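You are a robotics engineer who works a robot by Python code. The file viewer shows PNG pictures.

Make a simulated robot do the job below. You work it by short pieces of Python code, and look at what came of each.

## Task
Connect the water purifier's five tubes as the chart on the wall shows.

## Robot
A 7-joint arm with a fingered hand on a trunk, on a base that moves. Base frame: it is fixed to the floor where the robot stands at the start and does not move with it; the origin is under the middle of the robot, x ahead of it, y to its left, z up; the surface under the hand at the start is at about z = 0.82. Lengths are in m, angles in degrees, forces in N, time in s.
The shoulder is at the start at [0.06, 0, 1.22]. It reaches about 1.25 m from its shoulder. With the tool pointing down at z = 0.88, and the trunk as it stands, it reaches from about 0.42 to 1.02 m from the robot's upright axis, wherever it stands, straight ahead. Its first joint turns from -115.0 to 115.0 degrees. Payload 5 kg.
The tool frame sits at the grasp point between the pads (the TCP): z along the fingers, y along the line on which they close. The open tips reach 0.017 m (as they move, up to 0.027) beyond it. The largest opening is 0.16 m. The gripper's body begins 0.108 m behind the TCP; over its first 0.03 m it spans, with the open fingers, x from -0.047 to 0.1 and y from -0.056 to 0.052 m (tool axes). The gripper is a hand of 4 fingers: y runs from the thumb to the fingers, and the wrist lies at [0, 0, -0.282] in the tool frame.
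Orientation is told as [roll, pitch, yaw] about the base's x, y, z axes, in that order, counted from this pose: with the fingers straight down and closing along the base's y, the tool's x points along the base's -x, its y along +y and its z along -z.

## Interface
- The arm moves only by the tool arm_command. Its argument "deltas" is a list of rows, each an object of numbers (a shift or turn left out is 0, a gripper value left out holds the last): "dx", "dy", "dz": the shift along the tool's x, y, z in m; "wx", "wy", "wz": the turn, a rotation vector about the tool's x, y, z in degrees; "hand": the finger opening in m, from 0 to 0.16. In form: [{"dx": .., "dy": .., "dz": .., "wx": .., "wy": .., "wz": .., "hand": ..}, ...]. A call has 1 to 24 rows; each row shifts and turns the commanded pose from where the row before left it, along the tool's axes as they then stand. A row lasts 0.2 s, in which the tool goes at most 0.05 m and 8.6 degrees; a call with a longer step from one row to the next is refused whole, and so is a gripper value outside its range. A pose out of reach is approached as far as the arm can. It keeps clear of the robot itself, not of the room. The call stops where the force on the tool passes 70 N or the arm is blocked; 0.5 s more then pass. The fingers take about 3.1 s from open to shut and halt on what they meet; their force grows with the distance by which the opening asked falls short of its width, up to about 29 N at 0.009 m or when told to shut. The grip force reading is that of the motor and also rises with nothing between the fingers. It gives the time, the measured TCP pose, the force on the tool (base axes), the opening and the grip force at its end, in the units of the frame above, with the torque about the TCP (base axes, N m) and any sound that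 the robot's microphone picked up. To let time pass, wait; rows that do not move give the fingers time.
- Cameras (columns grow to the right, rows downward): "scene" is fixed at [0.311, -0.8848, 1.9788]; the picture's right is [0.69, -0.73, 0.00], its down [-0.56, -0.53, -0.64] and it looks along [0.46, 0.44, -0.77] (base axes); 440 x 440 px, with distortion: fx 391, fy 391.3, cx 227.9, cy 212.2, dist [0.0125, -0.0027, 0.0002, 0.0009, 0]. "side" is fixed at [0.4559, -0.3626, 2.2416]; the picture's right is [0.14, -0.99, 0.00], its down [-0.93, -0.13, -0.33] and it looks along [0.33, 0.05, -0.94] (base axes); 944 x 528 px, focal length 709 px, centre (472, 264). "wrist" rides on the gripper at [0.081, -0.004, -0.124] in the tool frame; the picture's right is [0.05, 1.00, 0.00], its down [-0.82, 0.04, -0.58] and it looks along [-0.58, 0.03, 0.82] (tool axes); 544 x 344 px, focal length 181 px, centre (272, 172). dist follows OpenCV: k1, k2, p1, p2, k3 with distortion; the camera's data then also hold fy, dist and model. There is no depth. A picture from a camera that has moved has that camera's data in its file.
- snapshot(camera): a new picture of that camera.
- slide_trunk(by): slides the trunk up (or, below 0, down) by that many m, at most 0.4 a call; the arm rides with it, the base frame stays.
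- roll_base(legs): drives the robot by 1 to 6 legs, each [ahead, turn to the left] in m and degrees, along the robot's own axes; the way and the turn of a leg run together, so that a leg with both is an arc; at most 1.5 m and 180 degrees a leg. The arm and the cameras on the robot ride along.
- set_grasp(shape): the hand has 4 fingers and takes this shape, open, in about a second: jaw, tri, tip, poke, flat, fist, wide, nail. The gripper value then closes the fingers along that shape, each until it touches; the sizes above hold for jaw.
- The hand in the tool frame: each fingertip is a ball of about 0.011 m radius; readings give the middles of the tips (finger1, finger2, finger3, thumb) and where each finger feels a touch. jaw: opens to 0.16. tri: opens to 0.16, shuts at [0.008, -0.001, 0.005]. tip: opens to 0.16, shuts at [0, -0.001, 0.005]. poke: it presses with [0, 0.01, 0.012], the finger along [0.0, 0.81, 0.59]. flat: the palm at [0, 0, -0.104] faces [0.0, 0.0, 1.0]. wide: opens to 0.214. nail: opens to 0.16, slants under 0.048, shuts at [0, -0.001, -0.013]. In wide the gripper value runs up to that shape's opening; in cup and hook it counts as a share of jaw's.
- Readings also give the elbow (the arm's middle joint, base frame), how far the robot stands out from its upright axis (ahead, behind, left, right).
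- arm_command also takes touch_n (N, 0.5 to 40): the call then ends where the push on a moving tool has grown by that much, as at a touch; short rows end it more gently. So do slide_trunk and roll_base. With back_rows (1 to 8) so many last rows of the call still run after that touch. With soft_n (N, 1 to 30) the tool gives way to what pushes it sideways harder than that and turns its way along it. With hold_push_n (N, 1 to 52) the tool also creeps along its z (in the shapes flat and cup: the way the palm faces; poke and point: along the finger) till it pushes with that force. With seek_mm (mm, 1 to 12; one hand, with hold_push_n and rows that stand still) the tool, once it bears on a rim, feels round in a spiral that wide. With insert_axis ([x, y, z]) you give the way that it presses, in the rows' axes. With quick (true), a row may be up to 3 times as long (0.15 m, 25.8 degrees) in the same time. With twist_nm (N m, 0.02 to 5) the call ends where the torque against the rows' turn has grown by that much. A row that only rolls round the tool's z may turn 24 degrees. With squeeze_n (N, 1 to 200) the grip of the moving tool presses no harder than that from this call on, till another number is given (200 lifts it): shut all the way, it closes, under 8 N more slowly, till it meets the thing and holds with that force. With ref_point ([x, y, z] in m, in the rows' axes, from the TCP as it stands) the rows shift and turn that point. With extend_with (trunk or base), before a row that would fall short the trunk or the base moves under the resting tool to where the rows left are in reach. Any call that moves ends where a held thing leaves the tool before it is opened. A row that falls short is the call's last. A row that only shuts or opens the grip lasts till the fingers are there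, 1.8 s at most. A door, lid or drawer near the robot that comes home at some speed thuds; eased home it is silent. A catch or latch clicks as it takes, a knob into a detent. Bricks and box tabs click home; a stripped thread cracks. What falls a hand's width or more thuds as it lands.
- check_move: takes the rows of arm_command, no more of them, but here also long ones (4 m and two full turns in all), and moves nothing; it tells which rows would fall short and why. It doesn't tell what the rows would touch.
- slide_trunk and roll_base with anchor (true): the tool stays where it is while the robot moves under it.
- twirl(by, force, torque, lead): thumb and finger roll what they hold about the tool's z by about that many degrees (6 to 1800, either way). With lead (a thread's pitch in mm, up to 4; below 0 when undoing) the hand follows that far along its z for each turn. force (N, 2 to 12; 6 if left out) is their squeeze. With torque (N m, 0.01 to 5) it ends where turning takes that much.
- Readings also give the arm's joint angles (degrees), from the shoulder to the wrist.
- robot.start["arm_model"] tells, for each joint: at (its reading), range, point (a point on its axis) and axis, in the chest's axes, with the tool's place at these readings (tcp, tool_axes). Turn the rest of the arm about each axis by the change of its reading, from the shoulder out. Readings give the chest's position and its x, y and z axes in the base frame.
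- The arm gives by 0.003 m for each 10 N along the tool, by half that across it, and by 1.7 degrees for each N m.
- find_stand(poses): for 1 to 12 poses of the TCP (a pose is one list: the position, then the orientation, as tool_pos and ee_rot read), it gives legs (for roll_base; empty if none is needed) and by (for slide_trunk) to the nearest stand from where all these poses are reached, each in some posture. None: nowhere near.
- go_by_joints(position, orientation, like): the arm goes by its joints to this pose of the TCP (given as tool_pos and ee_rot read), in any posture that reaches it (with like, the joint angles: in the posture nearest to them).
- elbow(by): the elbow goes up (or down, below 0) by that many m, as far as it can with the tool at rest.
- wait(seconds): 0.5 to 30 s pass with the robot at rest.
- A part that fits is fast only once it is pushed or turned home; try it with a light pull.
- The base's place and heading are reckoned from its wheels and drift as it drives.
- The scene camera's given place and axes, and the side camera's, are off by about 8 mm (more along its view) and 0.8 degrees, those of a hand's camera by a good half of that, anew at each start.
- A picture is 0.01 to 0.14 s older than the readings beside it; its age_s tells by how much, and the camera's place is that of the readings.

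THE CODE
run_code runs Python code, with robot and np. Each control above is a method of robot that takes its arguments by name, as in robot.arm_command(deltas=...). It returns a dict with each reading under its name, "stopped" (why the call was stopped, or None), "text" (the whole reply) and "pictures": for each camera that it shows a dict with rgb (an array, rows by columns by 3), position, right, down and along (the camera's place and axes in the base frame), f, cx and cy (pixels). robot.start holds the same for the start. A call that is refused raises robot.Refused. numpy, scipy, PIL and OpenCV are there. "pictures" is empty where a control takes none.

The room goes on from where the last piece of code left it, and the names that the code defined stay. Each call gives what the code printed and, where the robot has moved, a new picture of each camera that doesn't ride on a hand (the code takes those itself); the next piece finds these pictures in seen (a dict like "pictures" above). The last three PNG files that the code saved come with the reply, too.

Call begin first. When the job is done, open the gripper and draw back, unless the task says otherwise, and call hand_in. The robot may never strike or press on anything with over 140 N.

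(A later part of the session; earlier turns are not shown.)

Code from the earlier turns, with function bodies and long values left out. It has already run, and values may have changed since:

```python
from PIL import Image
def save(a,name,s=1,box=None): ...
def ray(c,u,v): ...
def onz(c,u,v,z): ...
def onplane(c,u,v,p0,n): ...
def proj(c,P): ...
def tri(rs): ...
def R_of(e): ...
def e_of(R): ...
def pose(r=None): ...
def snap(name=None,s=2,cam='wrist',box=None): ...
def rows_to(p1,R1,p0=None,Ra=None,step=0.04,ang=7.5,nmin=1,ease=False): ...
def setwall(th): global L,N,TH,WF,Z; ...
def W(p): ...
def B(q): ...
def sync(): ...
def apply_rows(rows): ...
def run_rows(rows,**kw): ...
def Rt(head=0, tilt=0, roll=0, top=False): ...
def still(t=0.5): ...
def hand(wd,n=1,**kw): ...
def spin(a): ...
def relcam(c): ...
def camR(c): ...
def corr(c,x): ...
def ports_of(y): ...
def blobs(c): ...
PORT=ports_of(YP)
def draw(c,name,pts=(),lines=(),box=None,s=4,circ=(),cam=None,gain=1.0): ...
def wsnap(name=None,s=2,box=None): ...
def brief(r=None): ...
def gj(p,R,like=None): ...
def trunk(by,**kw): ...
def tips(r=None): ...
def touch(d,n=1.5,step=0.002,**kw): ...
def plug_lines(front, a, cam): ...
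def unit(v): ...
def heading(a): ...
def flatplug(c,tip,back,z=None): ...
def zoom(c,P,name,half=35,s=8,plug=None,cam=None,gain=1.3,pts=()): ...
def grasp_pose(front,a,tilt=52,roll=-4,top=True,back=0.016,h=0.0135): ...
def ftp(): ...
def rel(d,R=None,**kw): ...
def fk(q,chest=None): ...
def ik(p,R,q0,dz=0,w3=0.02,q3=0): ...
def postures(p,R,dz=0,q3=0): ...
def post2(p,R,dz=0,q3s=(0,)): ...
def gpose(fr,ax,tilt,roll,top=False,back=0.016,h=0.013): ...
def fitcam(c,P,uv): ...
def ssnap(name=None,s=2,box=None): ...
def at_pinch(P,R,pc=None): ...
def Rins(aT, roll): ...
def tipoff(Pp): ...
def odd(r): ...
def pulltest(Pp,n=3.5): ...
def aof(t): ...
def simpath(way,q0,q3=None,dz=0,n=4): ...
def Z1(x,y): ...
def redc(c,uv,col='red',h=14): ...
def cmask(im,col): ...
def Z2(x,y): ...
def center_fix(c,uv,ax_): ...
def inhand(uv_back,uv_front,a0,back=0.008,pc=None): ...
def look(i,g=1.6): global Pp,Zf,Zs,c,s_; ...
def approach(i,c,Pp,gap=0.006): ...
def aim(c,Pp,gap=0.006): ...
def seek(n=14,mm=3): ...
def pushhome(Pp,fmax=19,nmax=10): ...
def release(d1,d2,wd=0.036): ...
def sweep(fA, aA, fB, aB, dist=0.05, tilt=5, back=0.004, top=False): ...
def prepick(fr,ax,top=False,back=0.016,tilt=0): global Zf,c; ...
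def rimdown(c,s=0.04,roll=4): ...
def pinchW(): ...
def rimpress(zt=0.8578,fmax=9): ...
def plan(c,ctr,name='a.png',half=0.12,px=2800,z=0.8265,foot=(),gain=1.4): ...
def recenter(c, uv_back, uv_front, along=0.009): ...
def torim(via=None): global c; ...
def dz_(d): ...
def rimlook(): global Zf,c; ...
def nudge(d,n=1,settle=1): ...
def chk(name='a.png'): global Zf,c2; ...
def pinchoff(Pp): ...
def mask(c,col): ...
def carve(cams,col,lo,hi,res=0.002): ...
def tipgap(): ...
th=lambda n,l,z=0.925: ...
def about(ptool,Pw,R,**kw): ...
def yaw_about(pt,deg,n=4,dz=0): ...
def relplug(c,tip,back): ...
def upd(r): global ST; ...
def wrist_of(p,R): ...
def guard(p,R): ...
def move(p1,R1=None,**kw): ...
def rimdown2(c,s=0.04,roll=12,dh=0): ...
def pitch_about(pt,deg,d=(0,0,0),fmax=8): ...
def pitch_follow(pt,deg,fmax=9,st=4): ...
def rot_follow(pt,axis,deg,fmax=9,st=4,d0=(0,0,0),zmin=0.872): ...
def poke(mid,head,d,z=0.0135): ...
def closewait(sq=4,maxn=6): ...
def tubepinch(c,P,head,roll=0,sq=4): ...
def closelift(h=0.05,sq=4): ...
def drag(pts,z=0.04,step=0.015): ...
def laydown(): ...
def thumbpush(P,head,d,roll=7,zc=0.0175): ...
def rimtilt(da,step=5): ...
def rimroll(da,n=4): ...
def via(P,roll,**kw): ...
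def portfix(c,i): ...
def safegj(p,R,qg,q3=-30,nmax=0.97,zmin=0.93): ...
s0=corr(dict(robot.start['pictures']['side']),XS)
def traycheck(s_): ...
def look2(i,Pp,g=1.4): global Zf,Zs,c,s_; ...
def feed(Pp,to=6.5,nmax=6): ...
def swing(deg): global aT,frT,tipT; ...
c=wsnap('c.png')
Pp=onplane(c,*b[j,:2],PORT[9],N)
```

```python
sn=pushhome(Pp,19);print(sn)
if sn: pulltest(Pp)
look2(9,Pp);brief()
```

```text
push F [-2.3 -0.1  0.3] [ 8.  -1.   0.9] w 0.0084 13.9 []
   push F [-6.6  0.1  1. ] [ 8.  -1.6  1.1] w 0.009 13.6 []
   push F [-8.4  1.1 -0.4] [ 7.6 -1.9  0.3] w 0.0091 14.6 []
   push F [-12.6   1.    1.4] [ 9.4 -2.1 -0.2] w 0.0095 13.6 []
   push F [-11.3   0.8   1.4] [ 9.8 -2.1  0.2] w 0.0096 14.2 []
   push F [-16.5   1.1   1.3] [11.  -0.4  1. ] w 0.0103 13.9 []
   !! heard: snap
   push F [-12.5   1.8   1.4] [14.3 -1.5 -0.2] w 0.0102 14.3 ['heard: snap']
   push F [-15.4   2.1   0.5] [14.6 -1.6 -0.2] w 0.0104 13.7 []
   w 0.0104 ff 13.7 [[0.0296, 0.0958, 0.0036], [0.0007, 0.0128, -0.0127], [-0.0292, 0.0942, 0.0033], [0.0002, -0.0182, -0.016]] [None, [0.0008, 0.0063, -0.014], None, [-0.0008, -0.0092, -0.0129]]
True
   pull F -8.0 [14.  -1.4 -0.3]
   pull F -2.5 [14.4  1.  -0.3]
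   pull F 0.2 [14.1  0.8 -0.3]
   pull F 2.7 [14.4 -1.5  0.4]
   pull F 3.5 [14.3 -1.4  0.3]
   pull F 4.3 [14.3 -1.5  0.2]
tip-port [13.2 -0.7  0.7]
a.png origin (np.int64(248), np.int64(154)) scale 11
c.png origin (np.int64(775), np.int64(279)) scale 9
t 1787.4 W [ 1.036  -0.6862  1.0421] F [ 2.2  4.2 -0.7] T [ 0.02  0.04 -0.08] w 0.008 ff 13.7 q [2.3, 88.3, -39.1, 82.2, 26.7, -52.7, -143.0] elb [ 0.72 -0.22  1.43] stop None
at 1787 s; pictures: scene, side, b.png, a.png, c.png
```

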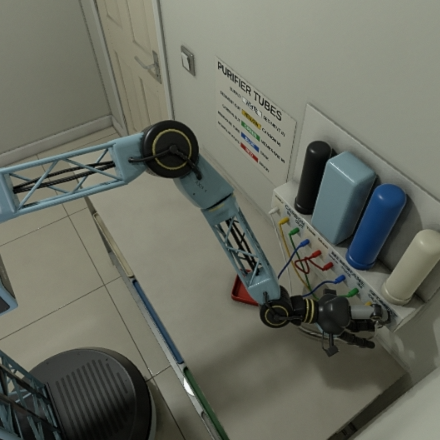

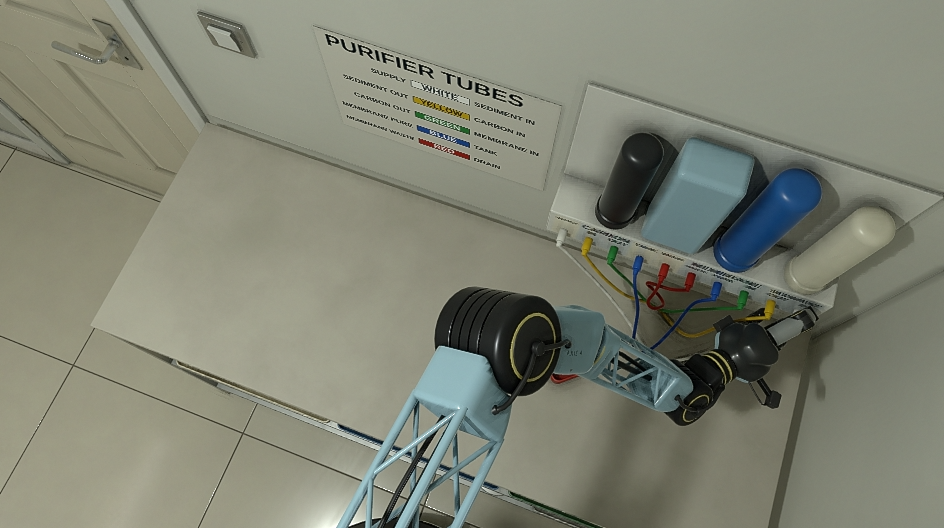

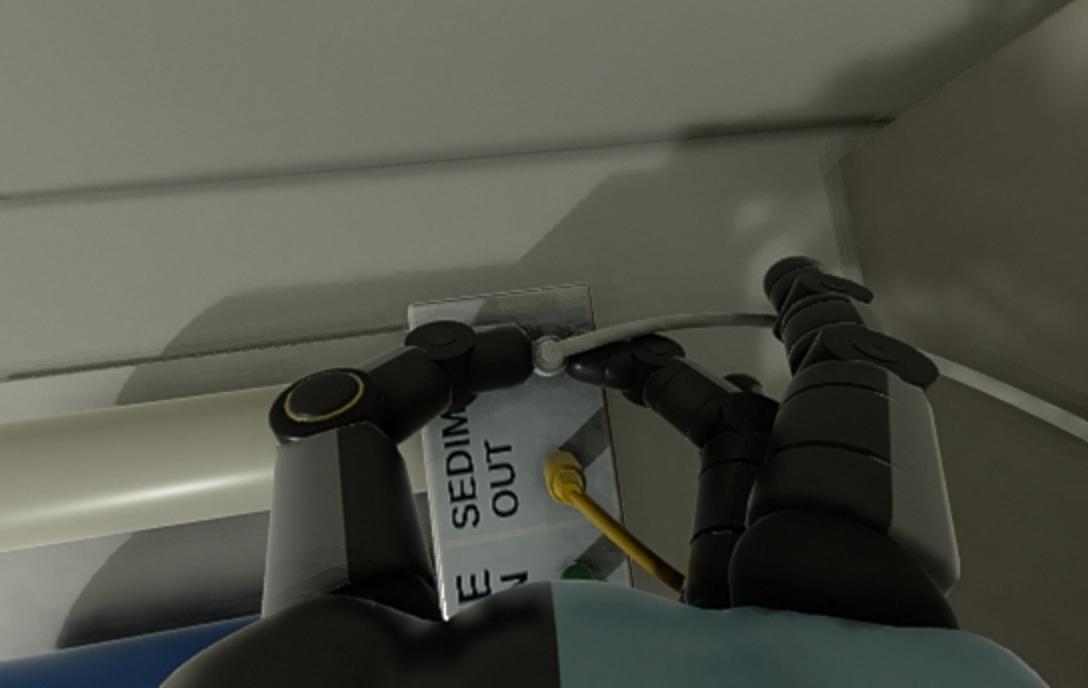

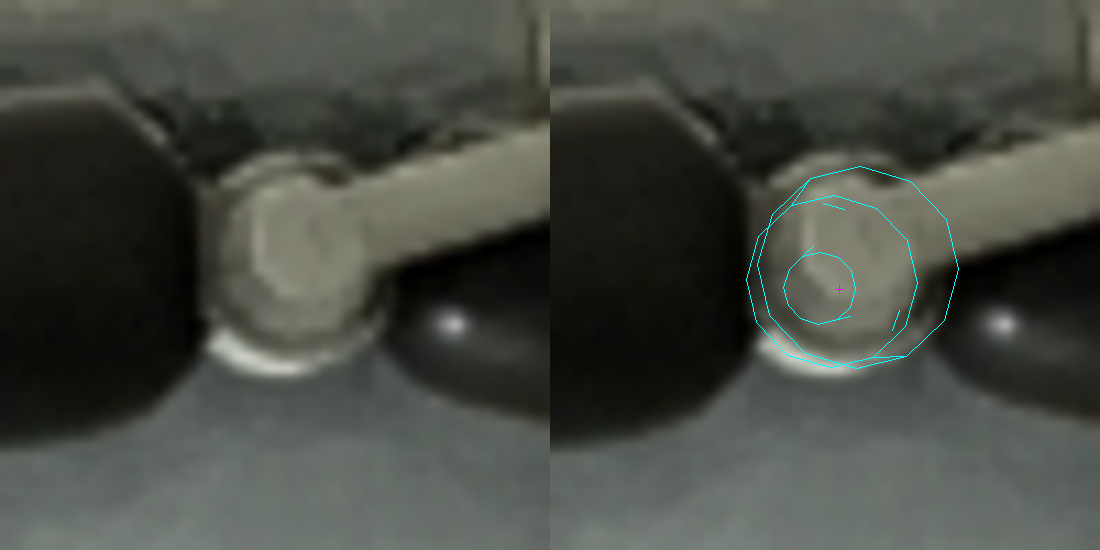

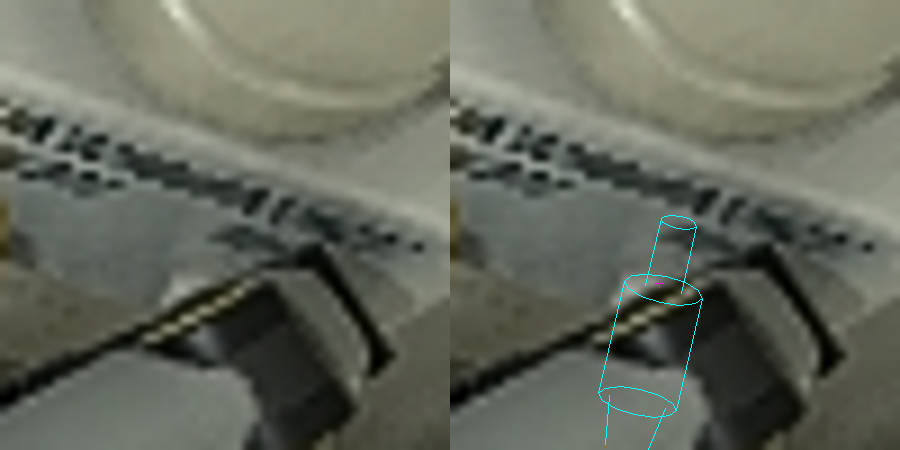

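```python
hand(0.04,1);ftp();sync()
r=touch(B((-0.04,0.035,0.008)),3.5,step=0.004);brief()
c=wsnap('a.png');x=snap('b.png',4,'scene',(250,240,420,400))
```

```text
w 0.0408 ff 0.0 [[0.0299, 0.1237, -0.0146], [-0.0004, 0.031, -0.0118], [-0.0291, 0.1247, -0.0142], [0.0002, -0.0328, -0.0142]] None
t 1793.0 W [ 0.9946 -0.6516  1.0493] F [ 0.1  0.1 -0.2] T [-0.01  0.01  0.03] w 0.0397 ff 0.1 q [-1.4, 86.3, -38.8, 91.5, 26.9, -57.8, -140.6] elb [ 0.72 -0.19  1.45] stop None
at 1794 s; pictures: scene, side, a.png, b.png
```

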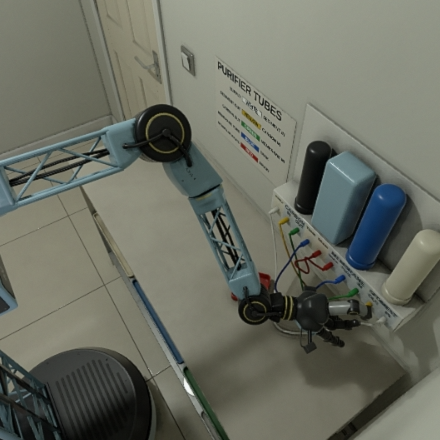

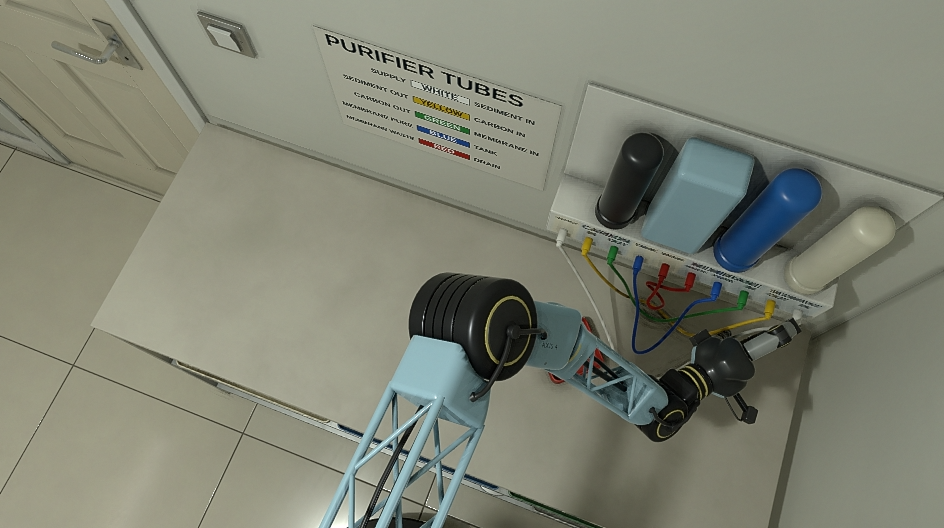

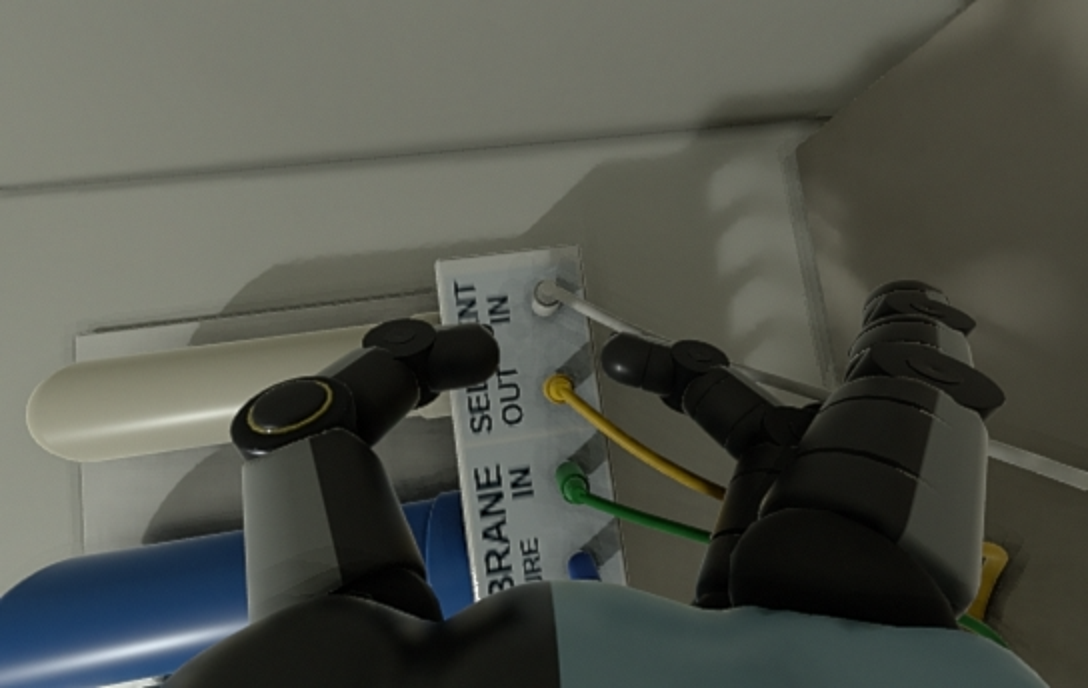

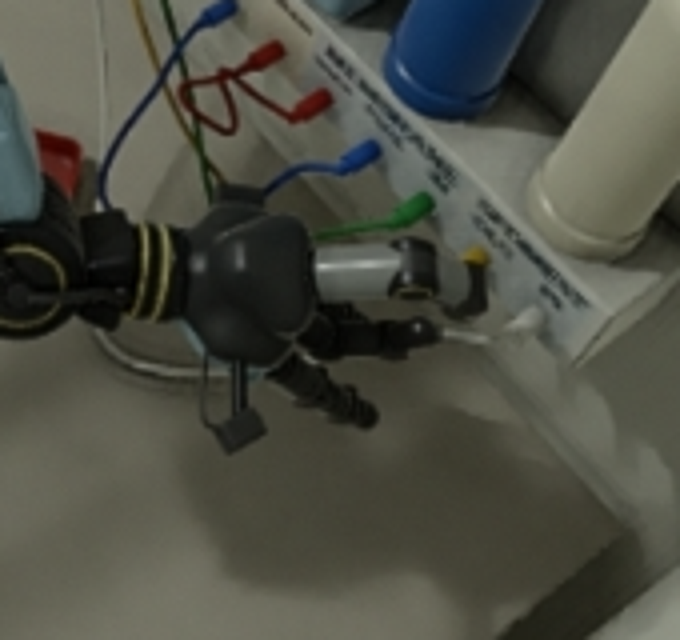

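```python
r=touch(B((-0.025,0.0,0.06)),3,step=0.004);brief()
c=wsnap('a.png');x=snap('b.png',4,'scene',(250,240,420,400))
```

```text
t 1797.9 W [ 0.9698 -0.6526  1.1102] F [-0.2 -0.6  0.1] T [0.   0.   0.02] w 0.0391 ff 0.2 q [-2.8, 79.3, -40.7, 100.5, 21.8, -59.7, -137.8] elb [ 0.72 -0.18  1.5 ] stop None
at 1798 s; pictures: scene, side, a.png, b.png
```

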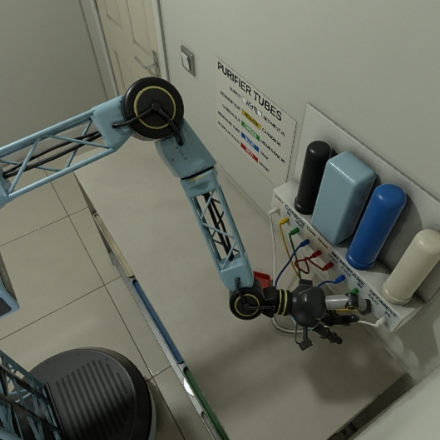

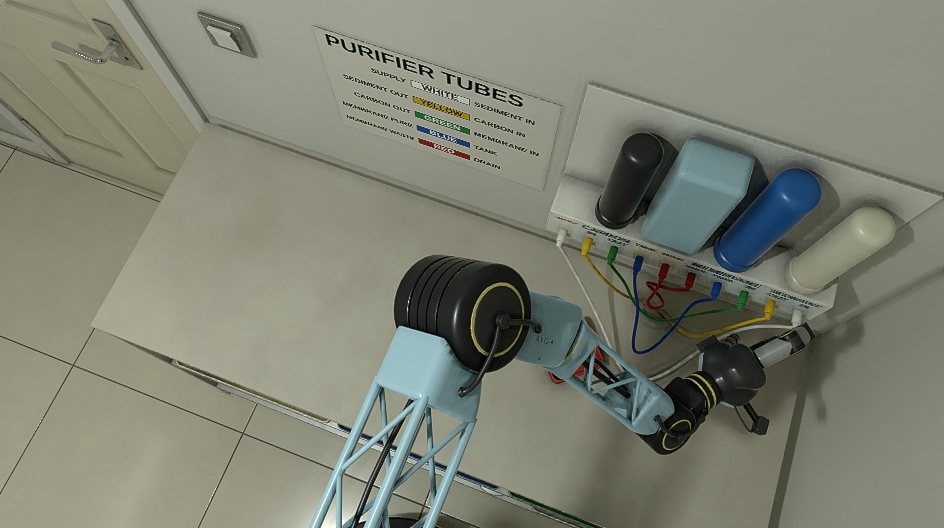

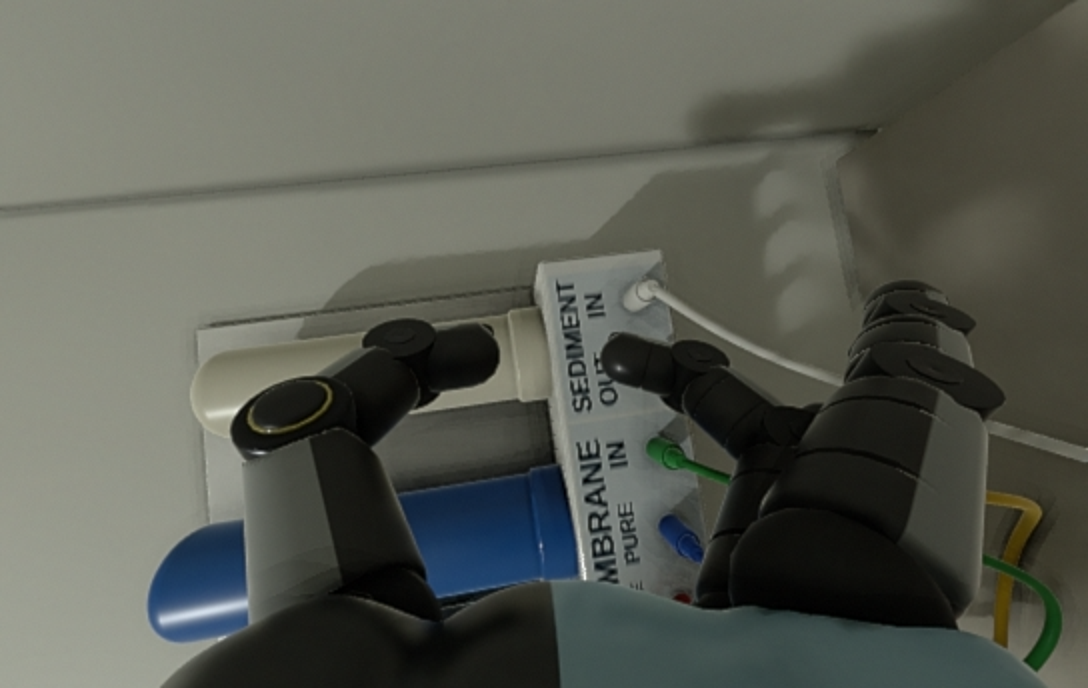

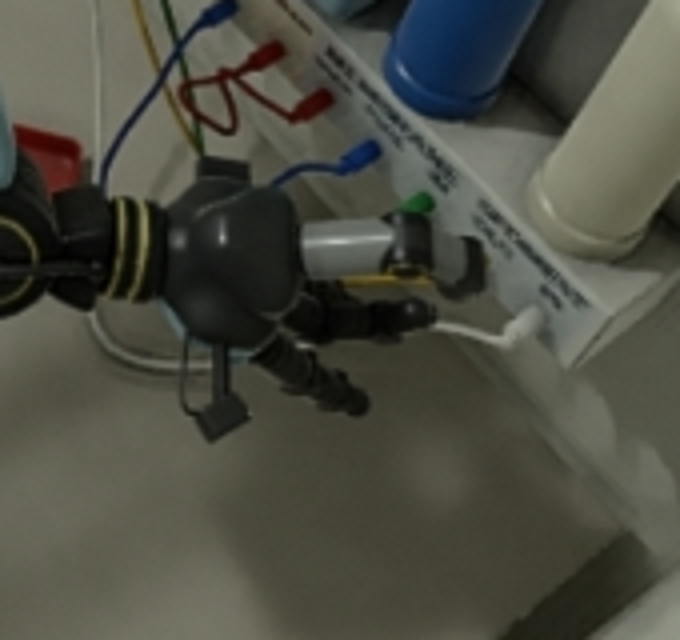

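```python
r=touch(B((-0.04,0.005,0.07)),3,step=0.005);brief()
if not r['stopped']:
    R=Rt(0,40,-45);move(at_pinch(B((0.83,-0.52,1.20)),R),R,step=0.015,ang=5,quiet=True);brief()
    R=Rt(0,45,0);move(at_pinch(B((0.80,-0.46,1.22)),R),R,step=0.015,ang=5,quiet=True);brief()
    hand(0.12,2)
c=wsnap('a.png');x=snap('b.png',4,'scene',(220,190,420,370))
```

```text
t 1801.8 W [ 0.928  -0.6454  1.1779] F [ 0.1  0.1 -0.2] T [ 0.01  0.   -0.01] w 0.0391 ff 0.0 q [-4.7, 71.9, -43.5, 110.5, 16.5, -62.3, -135.2] elb [ 0.7  -0.16  1.56] stop None
t 1804.7 W [ 0.8355 -0.5259  1.1904] F [ 0.9 -0.3 -0.5] T [-0.03  0.01 -0.03] w 0.0391 ff 0.1 q [-4.7, 47.4, -33.7, 129.4, 3.7, -44.2, -119.1] elb [ 0.61 -0.16  1.75] stop None
t 1807.3 W [ 0.8049 -0.4599  1.2097] F [ 0.3 -0.1 -0.1] T [-0.02 -0.01  0.  ] w 0.0391 ff 0.1 q [34.8, 33.0, -2.0, 130.2, -52.0, -33.9, -70.3] elb [ 0.47 -0.35  1.84] stop None
at 1810 s; pictures: scene, side, a.png, b.png
```

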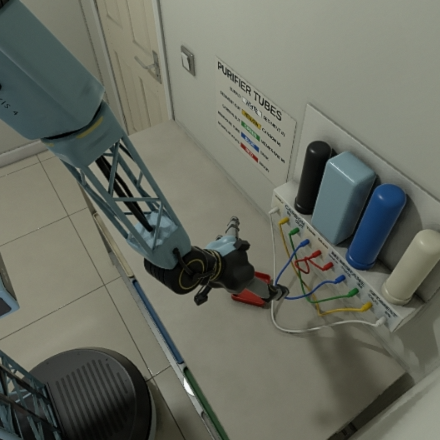

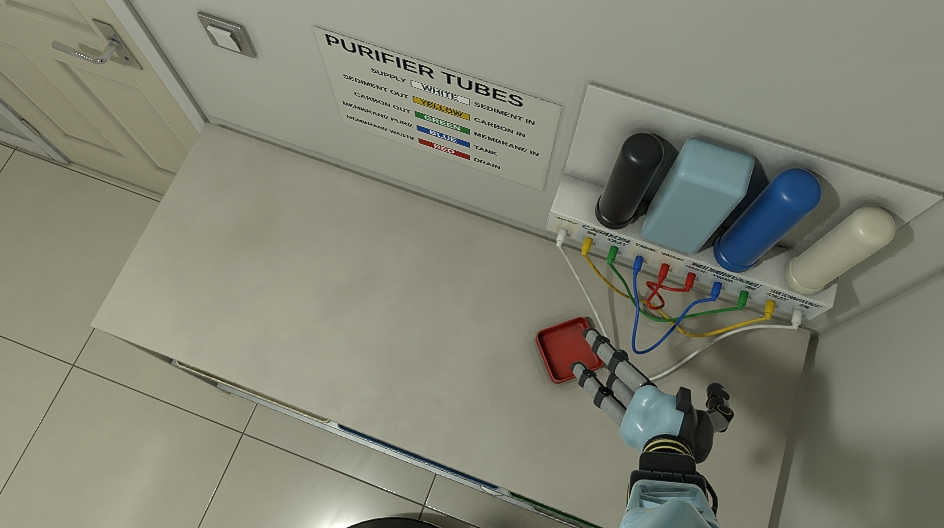

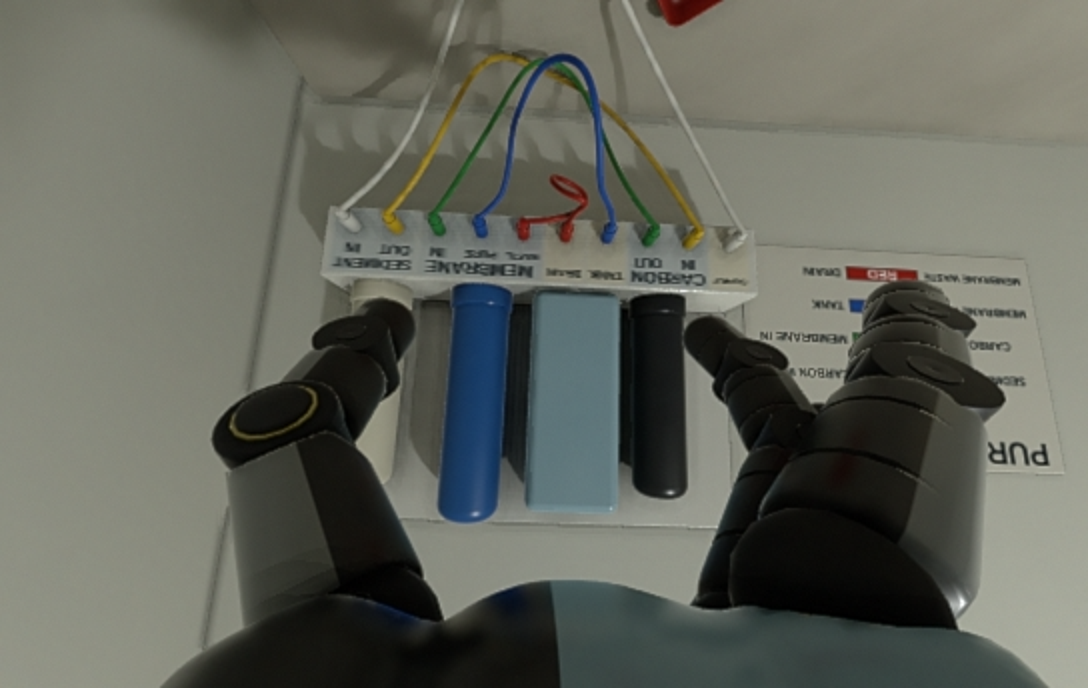

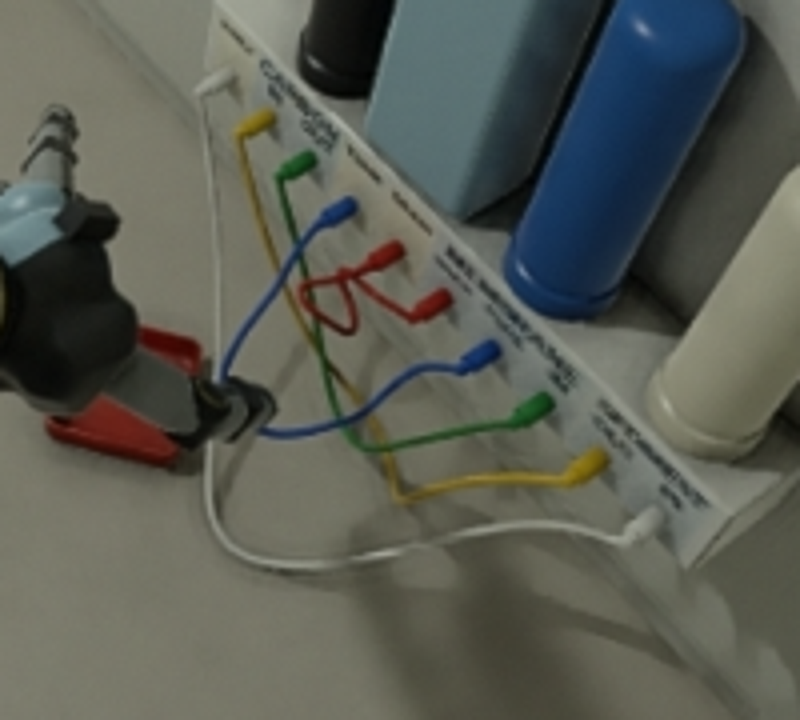

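```python
R=Rt(0,20,0);move(at_pinch(B((0.72,0.0,1.15)),R),R,step=0.02,ang=5,quiet=True);brief()
r=still(5);print(r['text'][-300:])
s_=ssnap();traycheck(s_)
draw(s_,'b.png',pts=[p for p in PORT]+[p-N*0.034 for p in PORT],box=(540,200,840,350),s=6,gain=1.2)
A=np.hstack([s0['rgb'],s_['rgb']]).astype(np.uint8);Image.fromarray(A).save('c.png')
```

```text
t 1816.7 W [0.7179 0.0015 1.1366] F [ 0.4 -0.8  0.8] T [-0.04 -0.02  0.03] w 0.1194 ff 0.1 q [-35.1, 32.5, -13.1, 136.2, 12.4, -6.7, -77.7] elb [ 0.47 -0.    1.84] stop None
   err [-0.0065 -0.0007 -0.0012] 0.37
t 1816.7 W [0.7179 0.0015 1.1366] F [ 0.4 -0.8  0.8] T [-0.04 -0.02  0.03] w 0.1194 ff 0.1 q [-35.1, 32.5, -13.1, 136.2, 12.4, -6.7, -77.7] elb [ 0.47 -0.    1.84] stop None
7.7]
elbow: [0.4629, -0.1003, 1.8386]
trunk travel left (down, up): [-0.795, 0.195]
robot x, y, heading: [0.1164, -0.2012, -12.0]
stands out: [0.597, 0.31, 0.35, 0.35]
chest position: [0.1208, -0.1989, 1.4402]
chest axes: [[0.9786, -0.2059, -0.0001], [0.2059, 0.9786, -0.0002], [0.0001, 0.0002, 1.0]]
at 1822 s; pictures: scene, side, a.png, b.png, c.png
```

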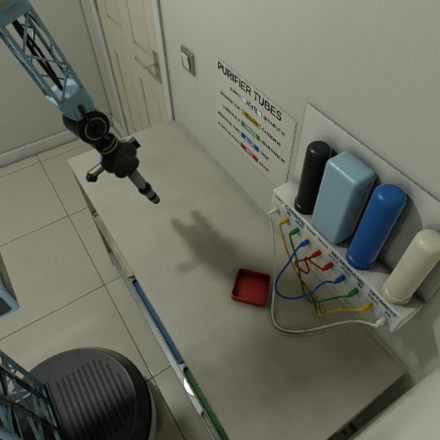

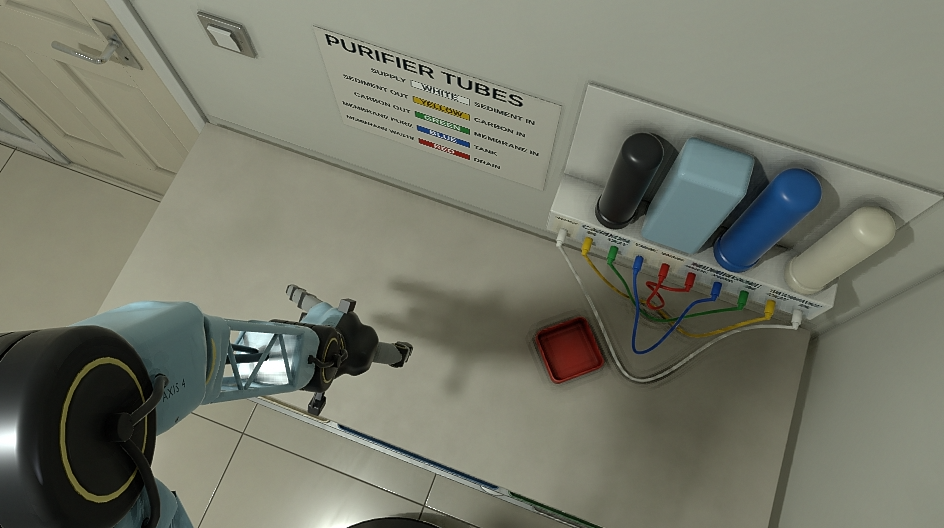

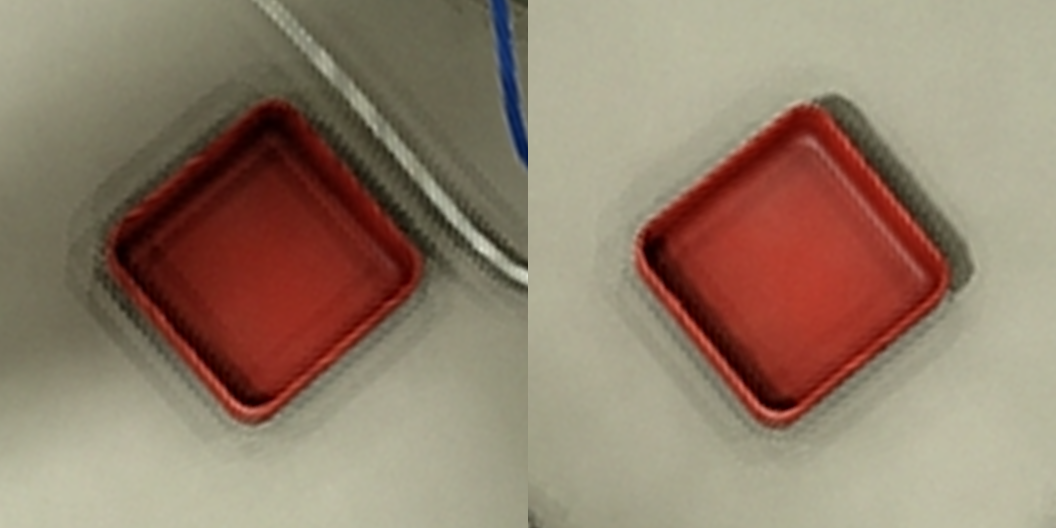

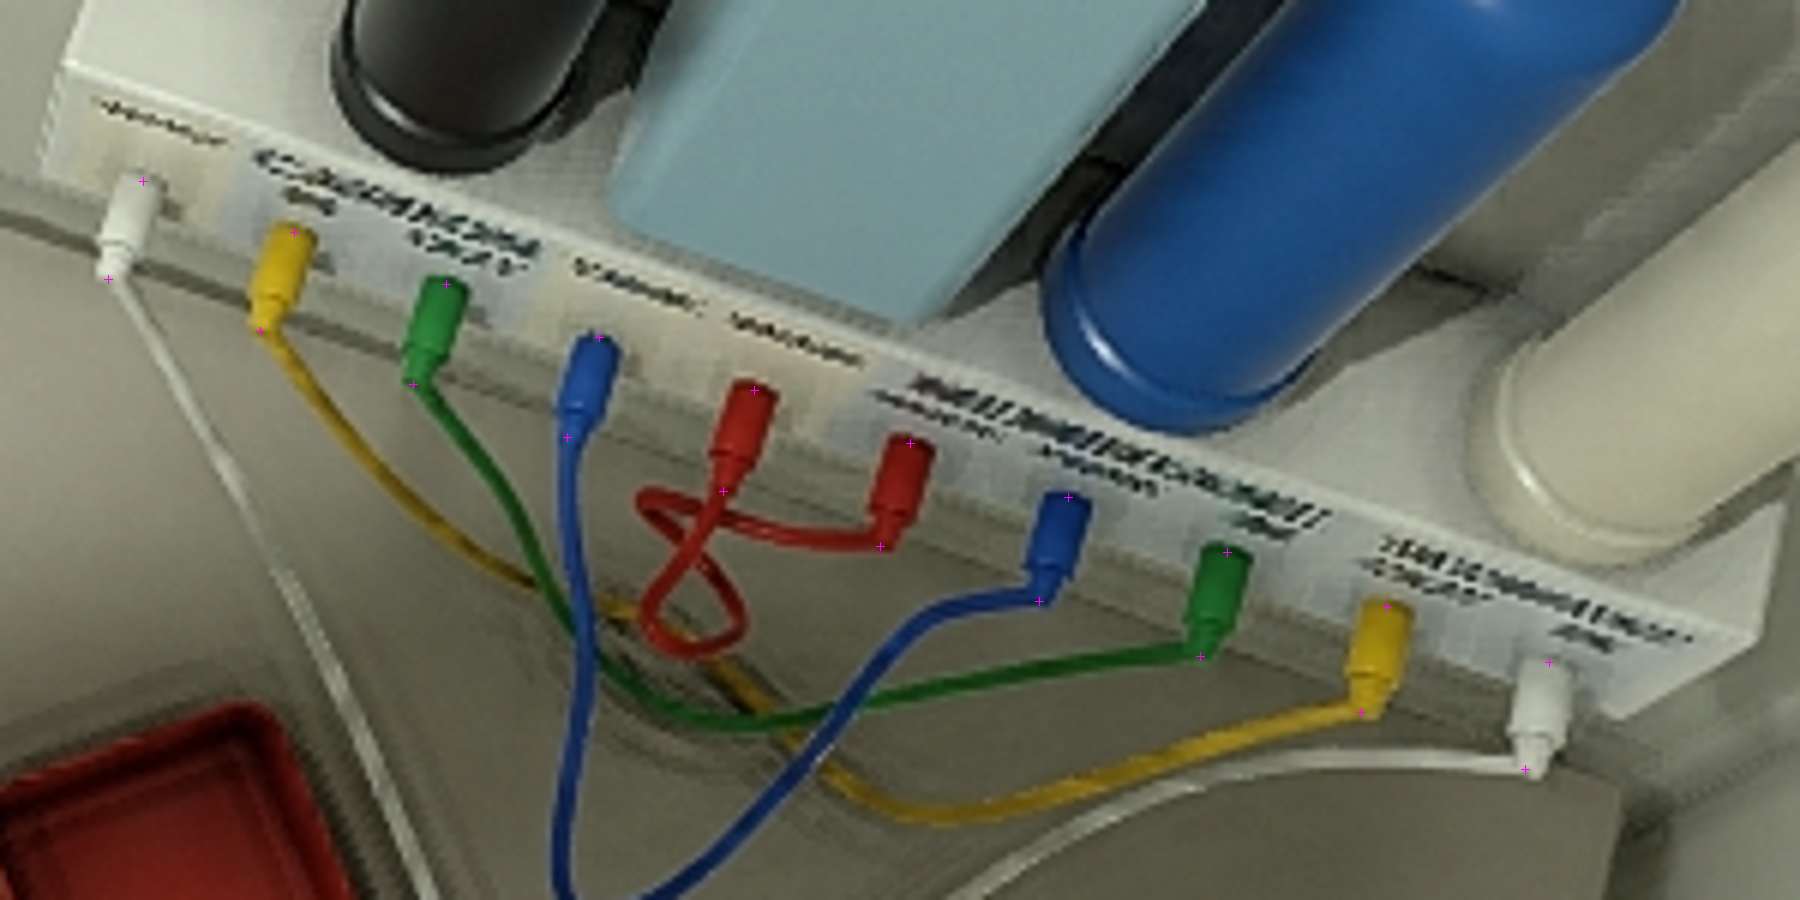

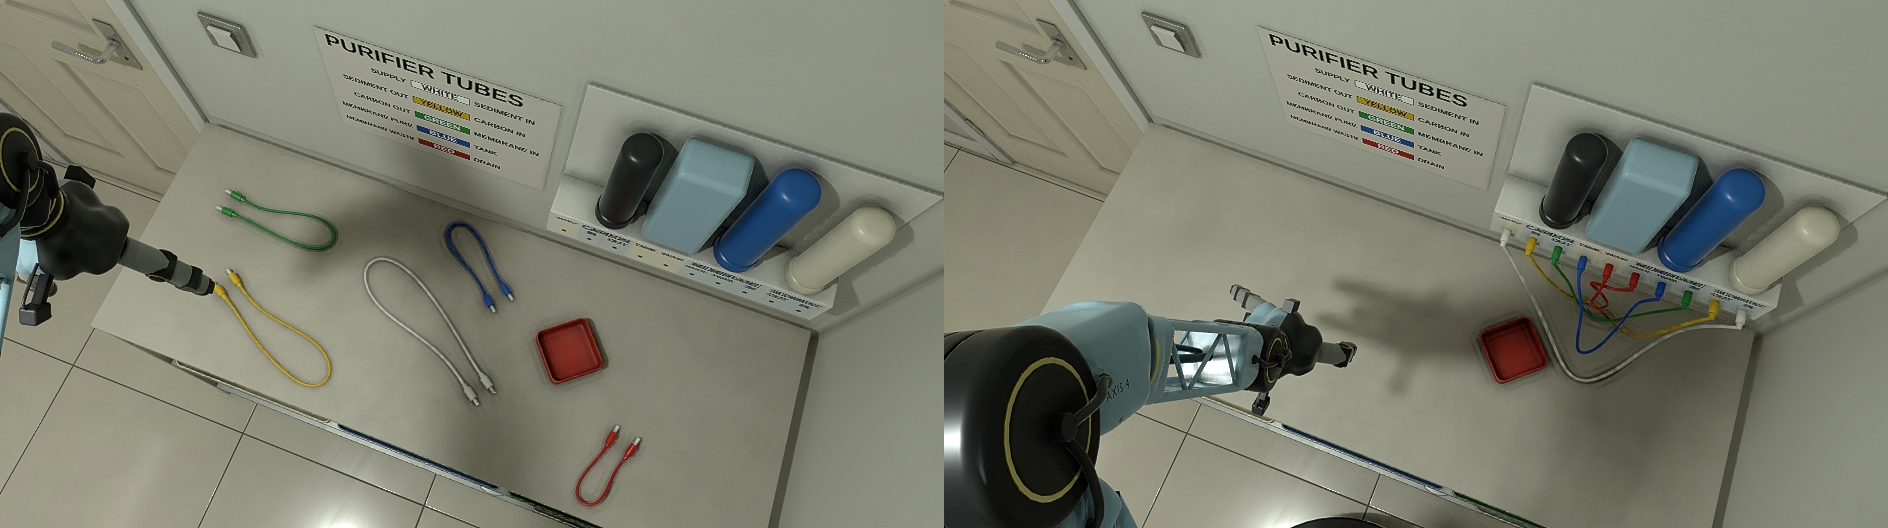

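Request:
hand_in()

```text
Handed in.
```

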